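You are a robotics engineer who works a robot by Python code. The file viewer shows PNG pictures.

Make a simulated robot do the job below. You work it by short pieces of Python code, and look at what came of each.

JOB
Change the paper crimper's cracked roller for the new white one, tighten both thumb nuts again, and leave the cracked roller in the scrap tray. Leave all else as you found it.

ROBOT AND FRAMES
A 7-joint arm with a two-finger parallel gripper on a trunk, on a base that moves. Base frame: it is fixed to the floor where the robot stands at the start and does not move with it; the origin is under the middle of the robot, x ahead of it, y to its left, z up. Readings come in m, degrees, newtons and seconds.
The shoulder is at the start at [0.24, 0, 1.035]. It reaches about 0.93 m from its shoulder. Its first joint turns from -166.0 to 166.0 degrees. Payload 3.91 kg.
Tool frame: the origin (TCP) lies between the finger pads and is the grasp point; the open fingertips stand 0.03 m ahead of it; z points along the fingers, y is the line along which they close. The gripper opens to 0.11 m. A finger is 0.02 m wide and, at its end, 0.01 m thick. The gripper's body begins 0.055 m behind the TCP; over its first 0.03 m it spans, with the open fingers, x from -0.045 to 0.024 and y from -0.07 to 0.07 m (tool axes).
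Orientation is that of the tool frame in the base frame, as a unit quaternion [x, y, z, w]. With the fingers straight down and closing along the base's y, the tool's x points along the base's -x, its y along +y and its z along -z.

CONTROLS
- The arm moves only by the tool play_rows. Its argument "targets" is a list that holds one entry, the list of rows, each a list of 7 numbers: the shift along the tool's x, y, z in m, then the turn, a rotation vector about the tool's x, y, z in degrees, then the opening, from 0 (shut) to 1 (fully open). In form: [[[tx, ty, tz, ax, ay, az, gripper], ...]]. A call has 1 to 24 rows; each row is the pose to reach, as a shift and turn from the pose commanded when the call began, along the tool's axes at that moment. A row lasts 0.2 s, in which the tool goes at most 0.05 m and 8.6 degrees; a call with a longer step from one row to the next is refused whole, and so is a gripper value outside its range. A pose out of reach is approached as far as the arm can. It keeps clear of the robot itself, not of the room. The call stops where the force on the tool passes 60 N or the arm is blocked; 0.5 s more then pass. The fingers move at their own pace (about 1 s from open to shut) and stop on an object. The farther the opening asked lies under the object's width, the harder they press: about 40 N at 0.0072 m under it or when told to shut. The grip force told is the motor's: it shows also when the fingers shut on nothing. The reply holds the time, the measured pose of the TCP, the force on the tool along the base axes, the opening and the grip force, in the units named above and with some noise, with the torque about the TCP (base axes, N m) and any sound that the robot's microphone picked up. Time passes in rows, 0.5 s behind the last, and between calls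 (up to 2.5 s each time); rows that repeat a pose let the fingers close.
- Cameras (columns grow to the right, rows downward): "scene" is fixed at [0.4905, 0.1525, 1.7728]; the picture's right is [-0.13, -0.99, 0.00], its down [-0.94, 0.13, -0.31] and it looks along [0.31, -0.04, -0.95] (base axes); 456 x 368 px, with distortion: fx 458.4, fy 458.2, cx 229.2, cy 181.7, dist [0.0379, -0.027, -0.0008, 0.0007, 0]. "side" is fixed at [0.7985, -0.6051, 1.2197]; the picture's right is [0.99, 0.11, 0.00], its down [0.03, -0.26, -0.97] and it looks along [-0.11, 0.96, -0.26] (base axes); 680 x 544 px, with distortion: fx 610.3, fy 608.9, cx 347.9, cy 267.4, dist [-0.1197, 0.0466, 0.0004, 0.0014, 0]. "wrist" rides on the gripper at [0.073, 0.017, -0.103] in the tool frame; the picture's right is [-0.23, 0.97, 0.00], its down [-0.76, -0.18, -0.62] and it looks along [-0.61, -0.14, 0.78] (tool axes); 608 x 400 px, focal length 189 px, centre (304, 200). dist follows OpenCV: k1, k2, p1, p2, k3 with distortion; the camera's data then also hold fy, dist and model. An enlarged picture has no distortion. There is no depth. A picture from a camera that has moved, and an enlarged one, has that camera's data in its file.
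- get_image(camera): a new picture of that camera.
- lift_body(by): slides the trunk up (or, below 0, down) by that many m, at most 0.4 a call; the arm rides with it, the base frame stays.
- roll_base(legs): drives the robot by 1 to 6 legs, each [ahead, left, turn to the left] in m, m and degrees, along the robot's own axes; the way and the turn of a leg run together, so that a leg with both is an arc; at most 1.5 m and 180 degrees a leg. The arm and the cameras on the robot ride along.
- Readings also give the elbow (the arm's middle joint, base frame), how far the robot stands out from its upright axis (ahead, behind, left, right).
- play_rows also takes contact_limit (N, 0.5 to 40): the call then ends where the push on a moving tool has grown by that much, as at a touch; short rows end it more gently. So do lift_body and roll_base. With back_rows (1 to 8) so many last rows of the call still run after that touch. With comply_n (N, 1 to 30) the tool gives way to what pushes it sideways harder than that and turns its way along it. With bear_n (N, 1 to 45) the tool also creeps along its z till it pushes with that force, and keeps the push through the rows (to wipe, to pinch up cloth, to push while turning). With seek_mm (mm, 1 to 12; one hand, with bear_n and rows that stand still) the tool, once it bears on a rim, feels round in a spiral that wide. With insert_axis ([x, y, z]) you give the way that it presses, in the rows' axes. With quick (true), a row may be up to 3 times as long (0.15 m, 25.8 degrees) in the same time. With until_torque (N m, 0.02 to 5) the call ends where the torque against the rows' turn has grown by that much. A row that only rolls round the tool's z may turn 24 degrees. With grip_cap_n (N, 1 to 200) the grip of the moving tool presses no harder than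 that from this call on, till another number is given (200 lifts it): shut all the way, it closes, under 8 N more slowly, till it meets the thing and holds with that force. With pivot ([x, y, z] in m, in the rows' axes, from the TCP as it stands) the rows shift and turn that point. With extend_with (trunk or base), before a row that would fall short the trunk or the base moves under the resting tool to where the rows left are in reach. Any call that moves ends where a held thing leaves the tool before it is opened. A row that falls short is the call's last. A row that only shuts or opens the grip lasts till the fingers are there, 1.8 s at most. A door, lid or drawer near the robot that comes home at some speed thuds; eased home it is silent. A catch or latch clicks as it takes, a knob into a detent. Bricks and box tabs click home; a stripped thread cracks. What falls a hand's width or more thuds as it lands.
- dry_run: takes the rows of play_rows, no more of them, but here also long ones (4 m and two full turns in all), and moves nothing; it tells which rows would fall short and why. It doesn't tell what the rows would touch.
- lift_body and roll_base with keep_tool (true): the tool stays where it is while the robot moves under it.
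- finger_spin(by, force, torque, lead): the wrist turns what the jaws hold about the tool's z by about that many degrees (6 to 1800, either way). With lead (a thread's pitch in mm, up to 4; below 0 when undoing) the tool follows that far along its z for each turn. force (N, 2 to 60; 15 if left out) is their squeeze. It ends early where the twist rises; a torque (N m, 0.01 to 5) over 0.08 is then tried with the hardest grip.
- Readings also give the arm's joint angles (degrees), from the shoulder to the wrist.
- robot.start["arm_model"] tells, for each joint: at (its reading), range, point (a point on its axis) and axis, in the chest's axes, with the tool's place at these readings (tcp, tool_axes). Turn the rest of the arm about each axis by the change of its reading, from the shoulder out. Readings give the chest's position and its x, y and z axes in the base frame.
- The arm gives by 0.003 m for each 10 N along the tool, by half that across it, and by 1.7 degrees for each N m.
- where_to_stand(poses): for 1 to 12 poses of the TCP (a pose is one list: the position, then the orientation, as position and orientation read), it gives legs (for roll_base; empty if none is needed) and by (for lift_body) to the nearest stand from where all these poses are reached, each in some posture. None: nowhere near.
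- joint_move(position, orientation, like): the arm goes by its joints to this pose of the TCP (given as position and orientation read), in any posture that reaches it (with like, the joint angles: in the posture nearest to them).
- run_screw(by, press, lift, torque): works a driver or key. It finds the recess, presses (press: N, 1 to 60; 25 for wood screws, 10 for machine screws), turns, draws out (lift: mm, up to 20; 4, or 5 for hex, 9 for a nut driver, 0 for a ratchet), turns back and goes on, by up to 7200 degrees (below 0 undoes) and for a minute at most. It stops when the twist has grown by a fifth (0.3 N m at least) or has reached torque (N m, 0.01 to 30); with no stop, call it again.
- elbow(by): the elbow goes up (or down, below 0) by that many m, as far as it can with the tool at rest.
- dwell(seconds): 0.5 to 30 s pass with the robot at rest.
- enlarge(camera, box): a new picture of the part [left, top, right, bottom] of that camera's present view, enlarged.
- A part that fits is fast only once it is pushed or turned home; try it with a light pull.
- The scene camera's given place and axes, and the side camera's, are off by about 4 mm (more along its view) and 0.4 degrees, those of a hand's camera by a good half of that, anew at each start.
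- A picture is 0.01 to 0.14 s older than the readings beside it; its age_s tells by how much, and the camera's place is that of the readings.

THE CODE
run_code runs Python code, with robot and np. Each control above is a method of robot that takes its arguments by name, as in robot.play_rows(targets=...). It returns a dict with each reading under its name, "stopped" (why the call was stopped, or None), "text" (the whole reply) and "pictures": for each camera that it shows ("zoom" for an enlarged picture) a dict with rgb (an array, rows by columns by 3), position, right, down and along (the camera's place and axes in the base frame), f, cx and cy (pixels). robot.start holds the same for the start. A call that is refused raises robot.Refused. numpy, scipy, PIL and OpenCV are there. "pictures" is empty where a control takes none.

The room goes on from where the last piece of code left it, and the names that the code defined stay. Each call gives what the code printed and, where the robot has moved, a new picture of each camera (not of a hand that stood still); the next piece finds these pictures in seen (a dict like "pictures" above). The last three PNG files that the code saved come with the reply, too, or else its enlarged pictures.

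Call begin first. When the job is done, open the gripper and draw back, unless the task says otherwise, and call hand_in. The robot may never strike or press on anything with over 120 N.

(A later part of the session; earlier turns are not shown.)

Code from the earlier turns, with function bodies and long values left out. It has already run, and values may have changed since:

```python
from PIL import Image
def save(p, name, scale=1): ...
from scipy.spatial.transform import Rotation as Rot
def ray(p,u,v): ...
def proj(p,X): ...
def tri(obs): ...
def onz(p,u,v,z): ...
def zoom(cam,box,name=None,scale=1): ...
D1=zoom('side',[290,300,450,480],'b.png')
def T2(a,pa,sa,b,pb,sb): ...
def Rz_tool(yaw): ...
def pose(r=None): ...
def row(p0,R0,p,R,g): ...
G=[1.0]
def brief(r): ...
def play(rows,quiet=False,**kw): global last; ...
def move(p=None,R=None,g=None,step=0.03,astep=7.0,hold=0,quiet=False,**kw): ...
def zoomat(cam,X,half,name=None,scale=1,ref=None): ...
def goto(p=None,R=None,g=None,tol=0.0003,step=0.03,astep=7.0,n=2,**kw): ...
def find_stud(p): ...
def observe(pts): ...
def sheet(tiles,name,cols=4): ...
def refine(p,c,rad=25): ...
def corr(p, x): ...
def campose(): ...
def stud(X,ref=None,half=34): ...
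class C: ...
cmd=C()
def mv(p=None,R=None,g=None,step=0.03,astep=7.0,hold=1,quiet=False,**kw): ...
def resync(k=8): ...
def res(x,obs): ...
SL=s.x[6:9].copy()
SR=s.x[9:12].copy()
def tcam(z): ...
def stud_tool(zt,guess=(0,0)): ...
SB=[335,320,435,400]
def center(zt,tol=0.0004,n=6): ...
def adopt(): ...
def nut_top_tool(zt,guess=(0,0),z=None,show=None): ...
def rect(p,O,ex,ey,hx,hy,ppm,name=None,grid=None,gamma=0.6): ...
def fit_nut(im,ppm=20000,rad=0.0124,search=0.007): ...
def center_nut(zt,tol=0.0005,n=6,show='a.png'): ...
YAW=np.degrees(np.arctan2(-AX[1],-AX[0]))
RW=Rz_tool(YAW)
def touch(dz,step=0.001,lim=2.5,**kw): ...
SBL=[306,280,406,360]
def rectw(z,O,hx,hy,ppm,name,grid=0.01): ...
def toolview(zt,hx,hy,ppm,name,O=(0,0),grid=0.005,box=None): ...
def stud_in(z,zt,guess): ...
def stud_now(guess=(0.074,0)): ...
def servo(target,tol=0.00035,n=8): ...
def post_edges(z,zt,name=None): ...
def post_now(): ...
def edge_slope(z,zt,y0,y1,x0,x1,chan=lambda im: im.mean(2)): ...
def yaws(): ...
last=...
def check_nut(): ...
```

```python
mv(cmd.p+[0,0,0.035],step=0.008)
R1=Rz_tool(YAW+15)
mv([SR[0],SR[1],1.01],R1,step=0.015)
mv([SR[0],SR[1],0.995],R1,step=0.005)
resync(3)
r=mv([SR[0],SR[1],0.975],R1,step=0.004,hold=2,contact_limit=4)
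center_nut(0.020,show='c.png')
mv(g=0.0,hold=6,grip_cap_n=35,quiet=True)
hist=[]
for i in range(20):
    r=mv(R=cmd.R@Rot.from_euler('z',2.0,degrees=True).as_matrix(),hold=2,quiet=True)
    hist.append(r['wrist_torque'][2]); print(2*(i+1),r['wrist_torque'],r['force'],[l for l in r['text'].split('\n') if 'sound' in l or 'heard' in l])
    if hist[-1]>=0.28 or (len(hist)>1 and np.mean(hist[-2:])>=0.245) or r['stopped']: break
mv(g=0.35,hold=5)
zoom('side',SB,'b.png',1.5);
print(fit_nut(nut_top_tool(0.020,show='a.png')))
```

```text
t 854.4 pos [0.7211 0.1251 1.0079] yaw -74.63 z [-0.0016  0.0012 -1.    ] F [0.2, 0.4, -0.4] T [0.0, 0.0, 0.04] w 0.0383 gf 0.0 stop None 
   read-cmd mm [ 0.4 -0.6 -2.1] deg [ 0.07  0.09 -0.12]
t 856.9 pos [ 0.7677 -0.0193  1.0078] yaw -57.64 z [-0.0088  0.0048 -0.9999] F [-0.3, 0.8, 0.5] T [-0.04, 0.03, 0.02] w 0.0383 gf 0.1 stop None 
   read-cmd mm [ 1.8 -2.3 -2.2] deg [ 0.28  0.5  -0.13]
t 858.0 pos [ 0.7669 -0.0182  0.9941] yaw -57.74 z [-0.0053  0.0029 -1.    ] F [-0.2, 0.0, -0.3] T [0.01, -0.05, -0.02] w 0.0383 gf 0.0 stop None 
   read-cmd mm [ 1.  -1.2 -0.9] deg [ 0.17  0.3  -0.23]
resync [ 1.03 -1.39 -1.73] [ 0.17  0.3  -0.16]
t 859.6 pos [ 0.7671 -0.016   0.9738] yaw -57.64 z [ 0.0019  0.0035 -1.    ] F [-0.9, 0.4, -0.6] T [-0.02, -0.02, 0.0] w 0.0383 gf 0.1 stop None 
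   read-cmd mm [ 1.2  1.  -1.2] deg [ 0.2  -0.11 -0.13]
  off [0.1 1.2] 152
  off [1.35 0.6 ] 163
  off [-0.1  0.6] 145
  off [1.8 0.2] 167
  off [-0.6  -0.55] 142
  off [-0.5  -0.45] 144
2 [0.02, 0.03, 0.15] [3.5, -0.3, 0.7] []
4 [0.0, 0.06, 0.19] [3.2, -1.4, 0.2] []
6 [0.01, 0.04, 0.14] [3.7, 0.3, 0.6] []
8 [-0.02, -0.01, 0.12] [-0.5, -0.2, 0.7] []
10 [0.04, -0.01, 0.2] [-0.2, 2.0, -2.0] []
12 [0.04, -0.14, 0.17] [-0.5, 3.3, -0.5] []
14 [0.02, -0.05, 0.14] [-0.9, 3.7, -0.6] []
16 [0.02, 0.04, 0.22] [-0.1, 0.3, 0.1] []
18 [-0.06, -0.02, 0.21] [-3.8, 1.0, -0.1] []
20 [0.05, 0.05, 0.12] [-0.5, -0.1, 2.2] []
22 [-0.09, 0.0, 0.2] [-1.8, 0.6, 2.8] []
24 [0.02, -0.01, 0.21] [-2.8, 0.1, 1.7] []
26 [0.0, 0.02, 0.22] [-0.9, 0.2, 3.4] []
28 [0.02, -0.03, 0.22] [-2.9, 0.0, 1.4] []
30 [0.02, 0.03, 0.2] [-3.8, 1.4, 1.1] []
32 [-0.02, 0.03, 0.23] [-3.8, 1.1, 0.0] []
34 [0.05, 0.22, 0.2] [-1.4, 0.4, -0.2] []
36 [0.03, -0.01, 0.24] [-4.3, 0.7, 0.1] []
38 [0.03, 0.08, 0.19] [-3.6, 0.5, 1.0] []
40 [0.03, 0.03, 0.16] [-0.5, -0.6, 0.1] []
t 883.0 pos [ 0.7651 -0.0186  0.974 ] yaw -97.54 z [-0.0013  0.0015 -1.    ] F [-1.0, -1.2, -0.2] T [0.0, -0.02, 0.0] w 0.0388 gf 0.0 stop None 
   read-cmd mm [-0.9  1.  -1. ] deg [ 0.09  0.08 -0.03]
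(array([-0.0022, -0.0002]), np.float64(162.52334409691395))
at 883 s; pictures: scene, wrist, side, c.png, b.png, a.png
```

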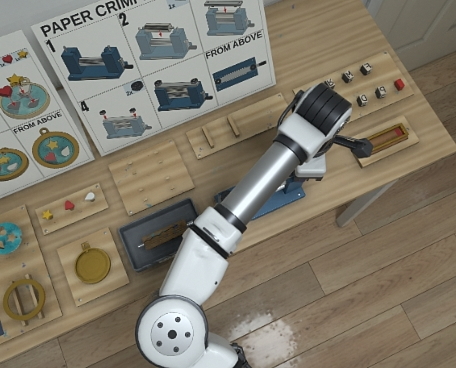

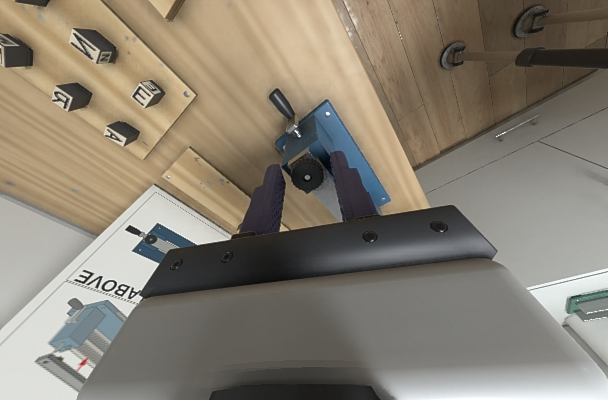

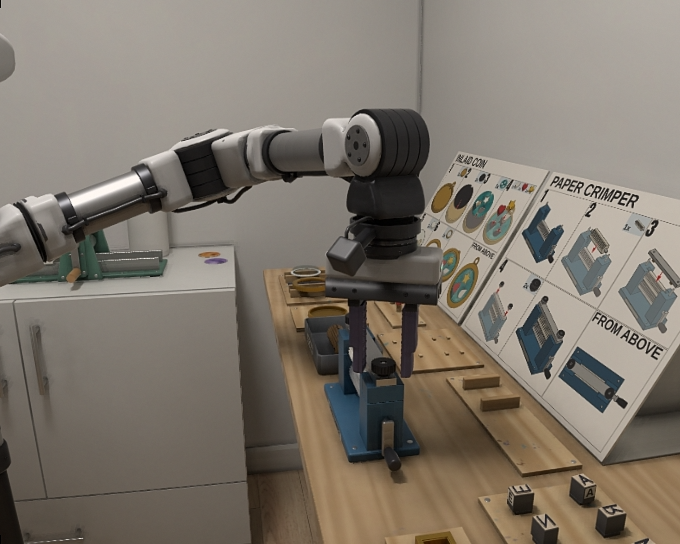

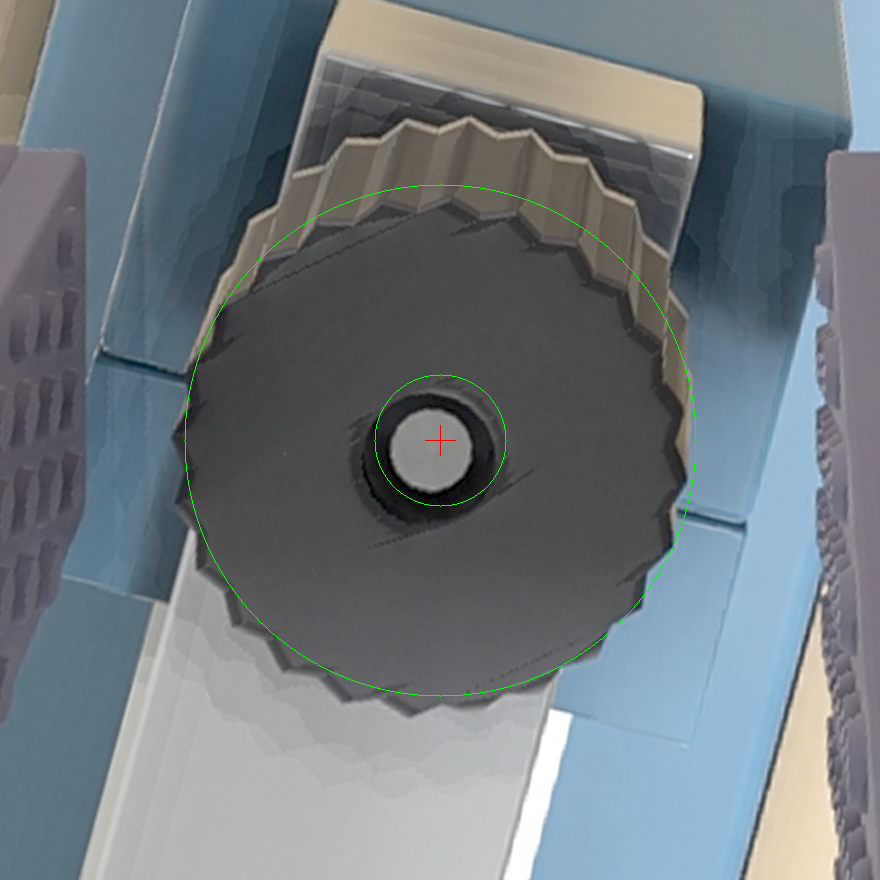

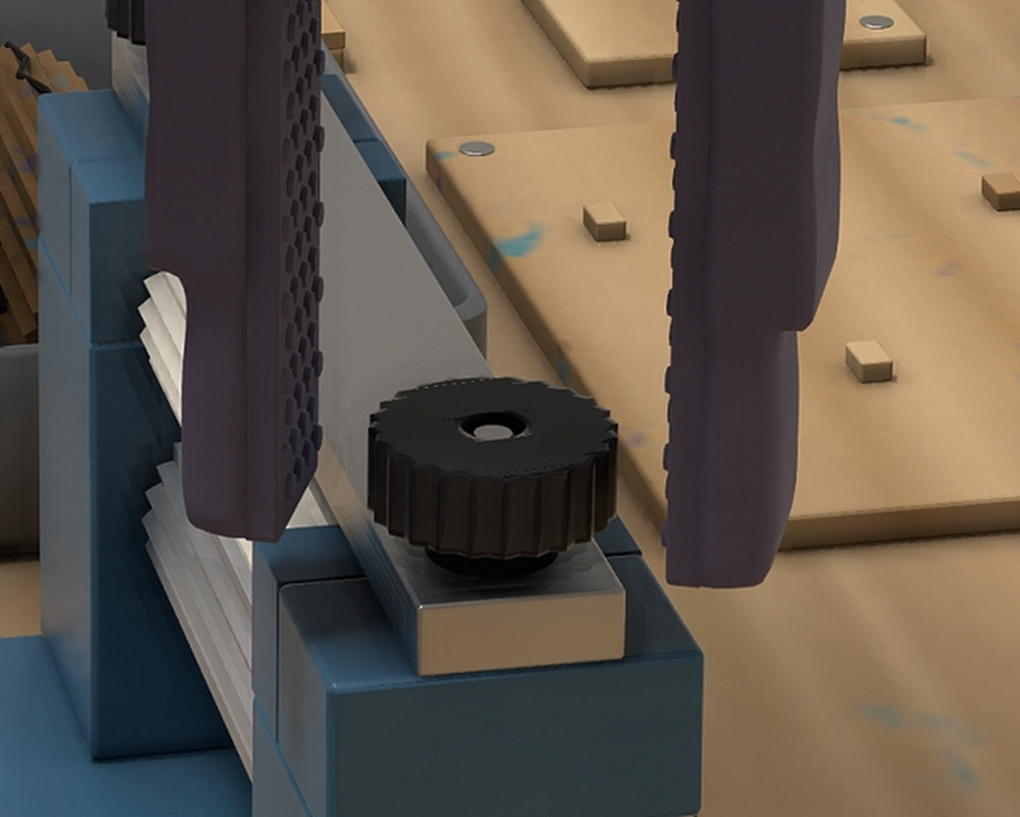

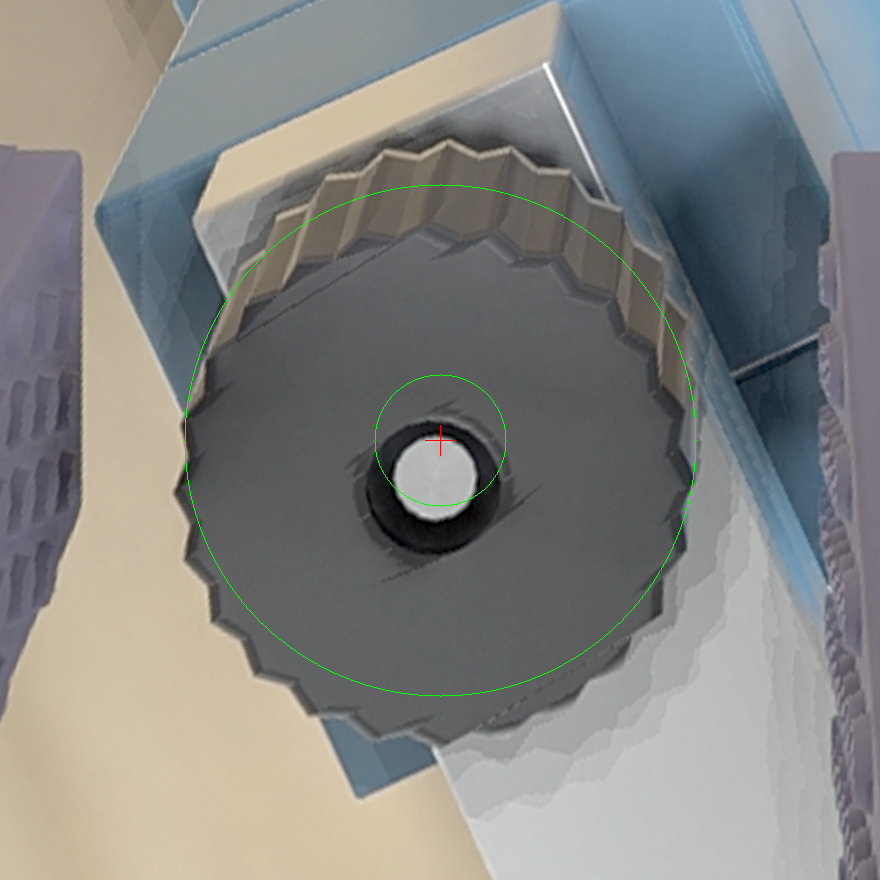

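```python
mv(cmd.p+[0,0,0.05],step=0.008)
mv([0.72,-0.04,1.12],RW,step=0.02,g=1.0)
mv([0.56,-0.11,1.13],RW,step=0.02)
last=robot.dwell(seconds=3); print(last['text'])
Df=zoom('side',[290,300,450,480]); Sf=zoom('scene',[100,120,330,290],'b.png',2.5)
Image.fromarray(np.hstack([D1['rgb'][:,130:530],Df['rgb'][:,130:530]]).astype(np.uint8)).resize((1200,818),Image.LANCZOS).save('a.png')
sc=robot.get_image(camera='scene')['pictures']['scene']
Image.fromarray(np.hstack([robot.start['pictures']['scene']['rgb'],sc['rgb']]).astype(np.uint8)).resize((1596,644),Image.LANCZOS).save('c.png')
```

```text
t 884.8 pos [ 0.7671 -0.0177  1.0248] yaw -97.54 z [-0.0013  0.0015 -1.    ] F [1.0, 0.2, 0.3] T [-0.02, -0.02, -0.02] w 0.0388 gf 0.2 stop None 
   read-cmd mm [ 1.1  1.9 -0.2] deg [ 0.09  0.08 -0.03]
t 886.5 pos [ 0.7178 -0.04    1.1184] yaw -72.50 z [ 0.0056  0.0009 -1.    ] F [-0.1, -0.9, -1.0] T [0.03, -0.02, 0.01] w 0.1094 gf 0.1 stop None 
   read-cmd mm [-2.2  0.  -1.6] deg [ 0.05 -0.32  0.01]
t 888.9 pos [ 0.5589 -0.1098  1.1295] yaw -72.59 z [ 0.0056  0.0009 -1.    ] F [-0.5, 0.9, 0.0] T [0.0, -0.01, 0.03] w 0.1094 gf 0.1 stop None 
   read-cmd mm [-1.1  0.2 -0.5] deg [ 0.05 -0.32 -0.08]
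clock: 891.9
position: [0.559, -0.1097, 1.1295]
orientation: [0.806, -0.592, 0.002, -0.002]
force: [-0.6, -0.5, 0.2]
mean force: [-0.04, 0.01, 0.01]
wrist_torque: [0.01, 0.02, 0.0]
gripper_width: 0.1094
grasp_force: 0.0
joint angles: [-50.9, 118.4, 56.8, 114.4, 49.7, 104.0, -4.6]
elbow: [0.4547, 0.2183, 1.2232]
trunk travel left (down, up): [-0.551, 0.132]
robot x, y, heading: [-0.0019, -0.0046, 0.2]
stands out: [0.63, 0.34, 0.34, 0.34]
chest position: [0.1397, -0.0004, 1.0361]
chest axes: [[1.0, 0.0, 0.0], [0.0, 1.0, 0.0], [0.0, 0.0, 1.0]]
at 892 s; pictures: scene, wrist, side, b.png, a.png, c.png
```

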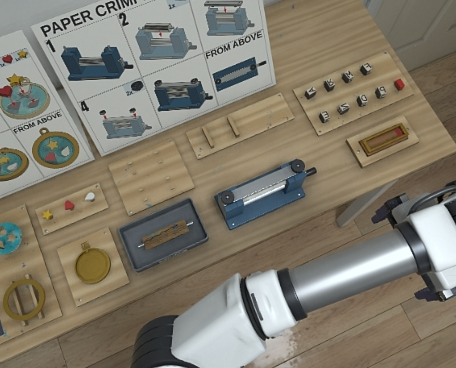

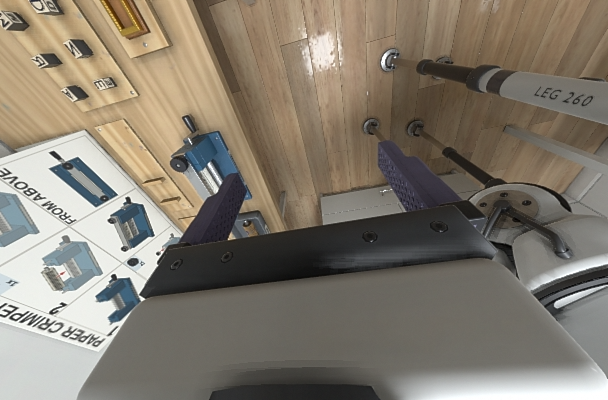

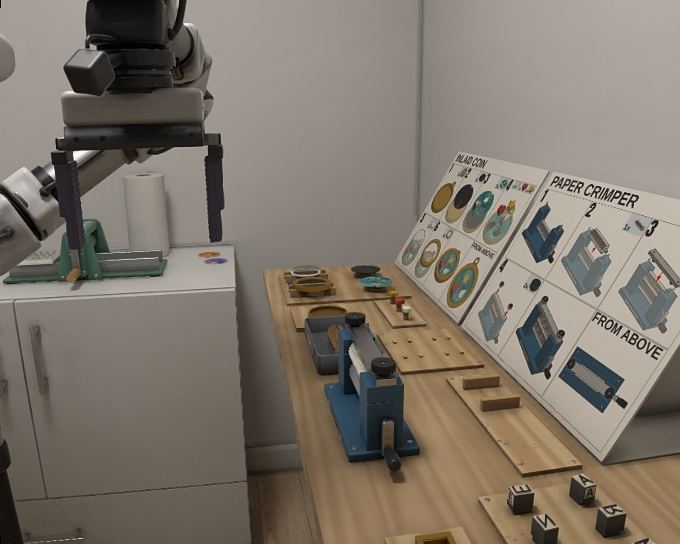

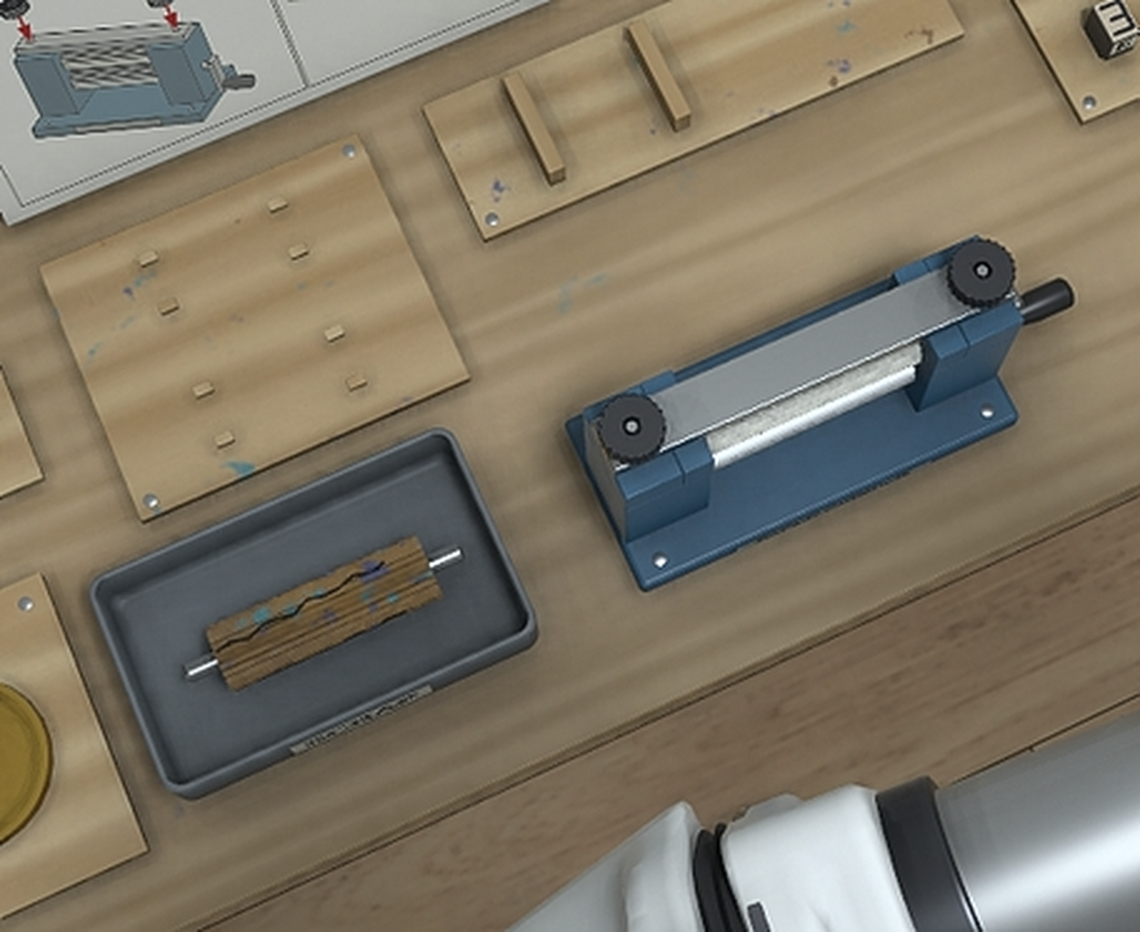

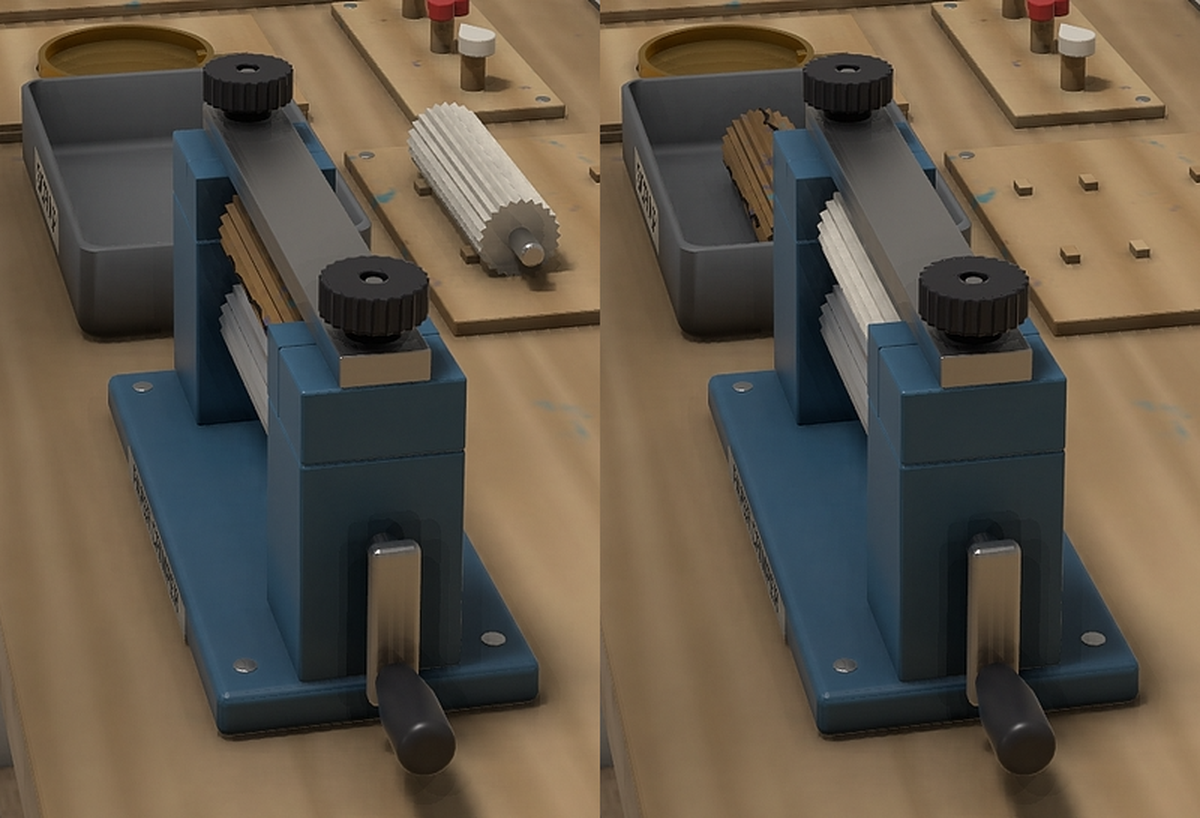

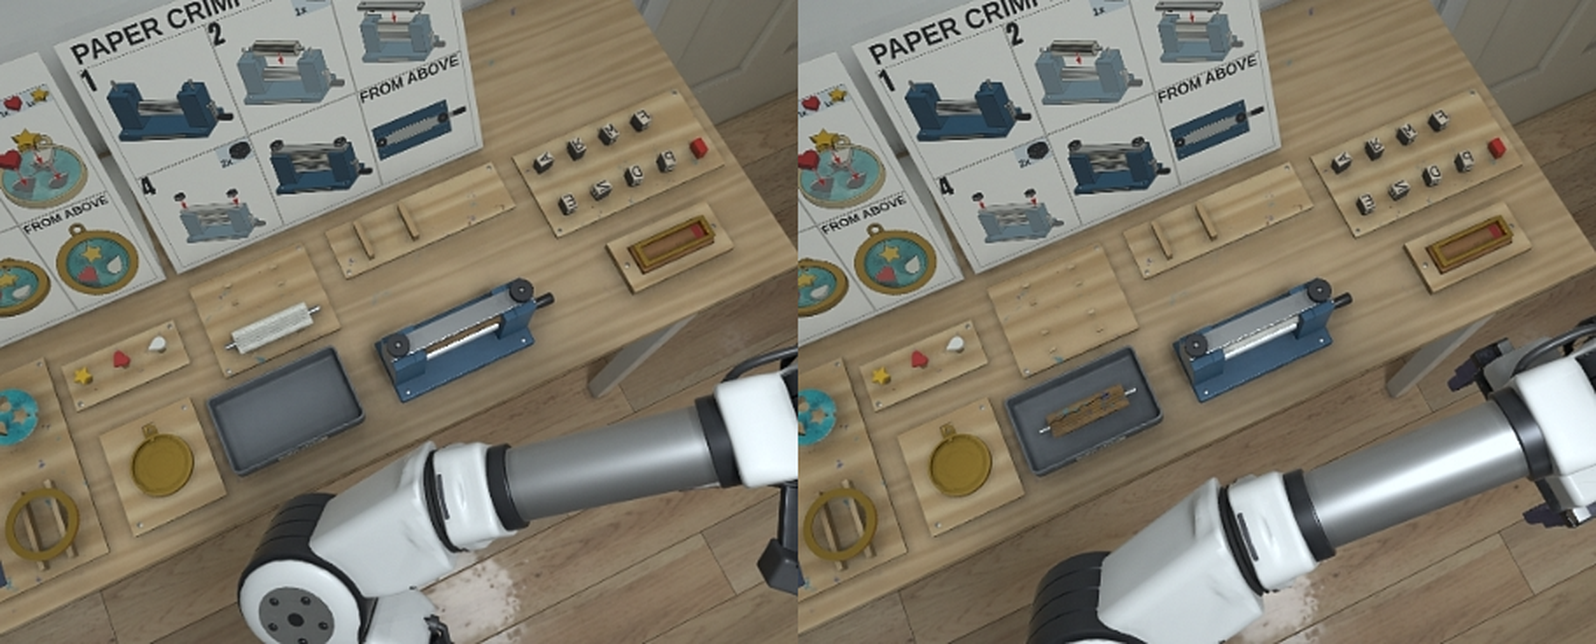

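Request:
hand_in()

```text
Handed in.
```

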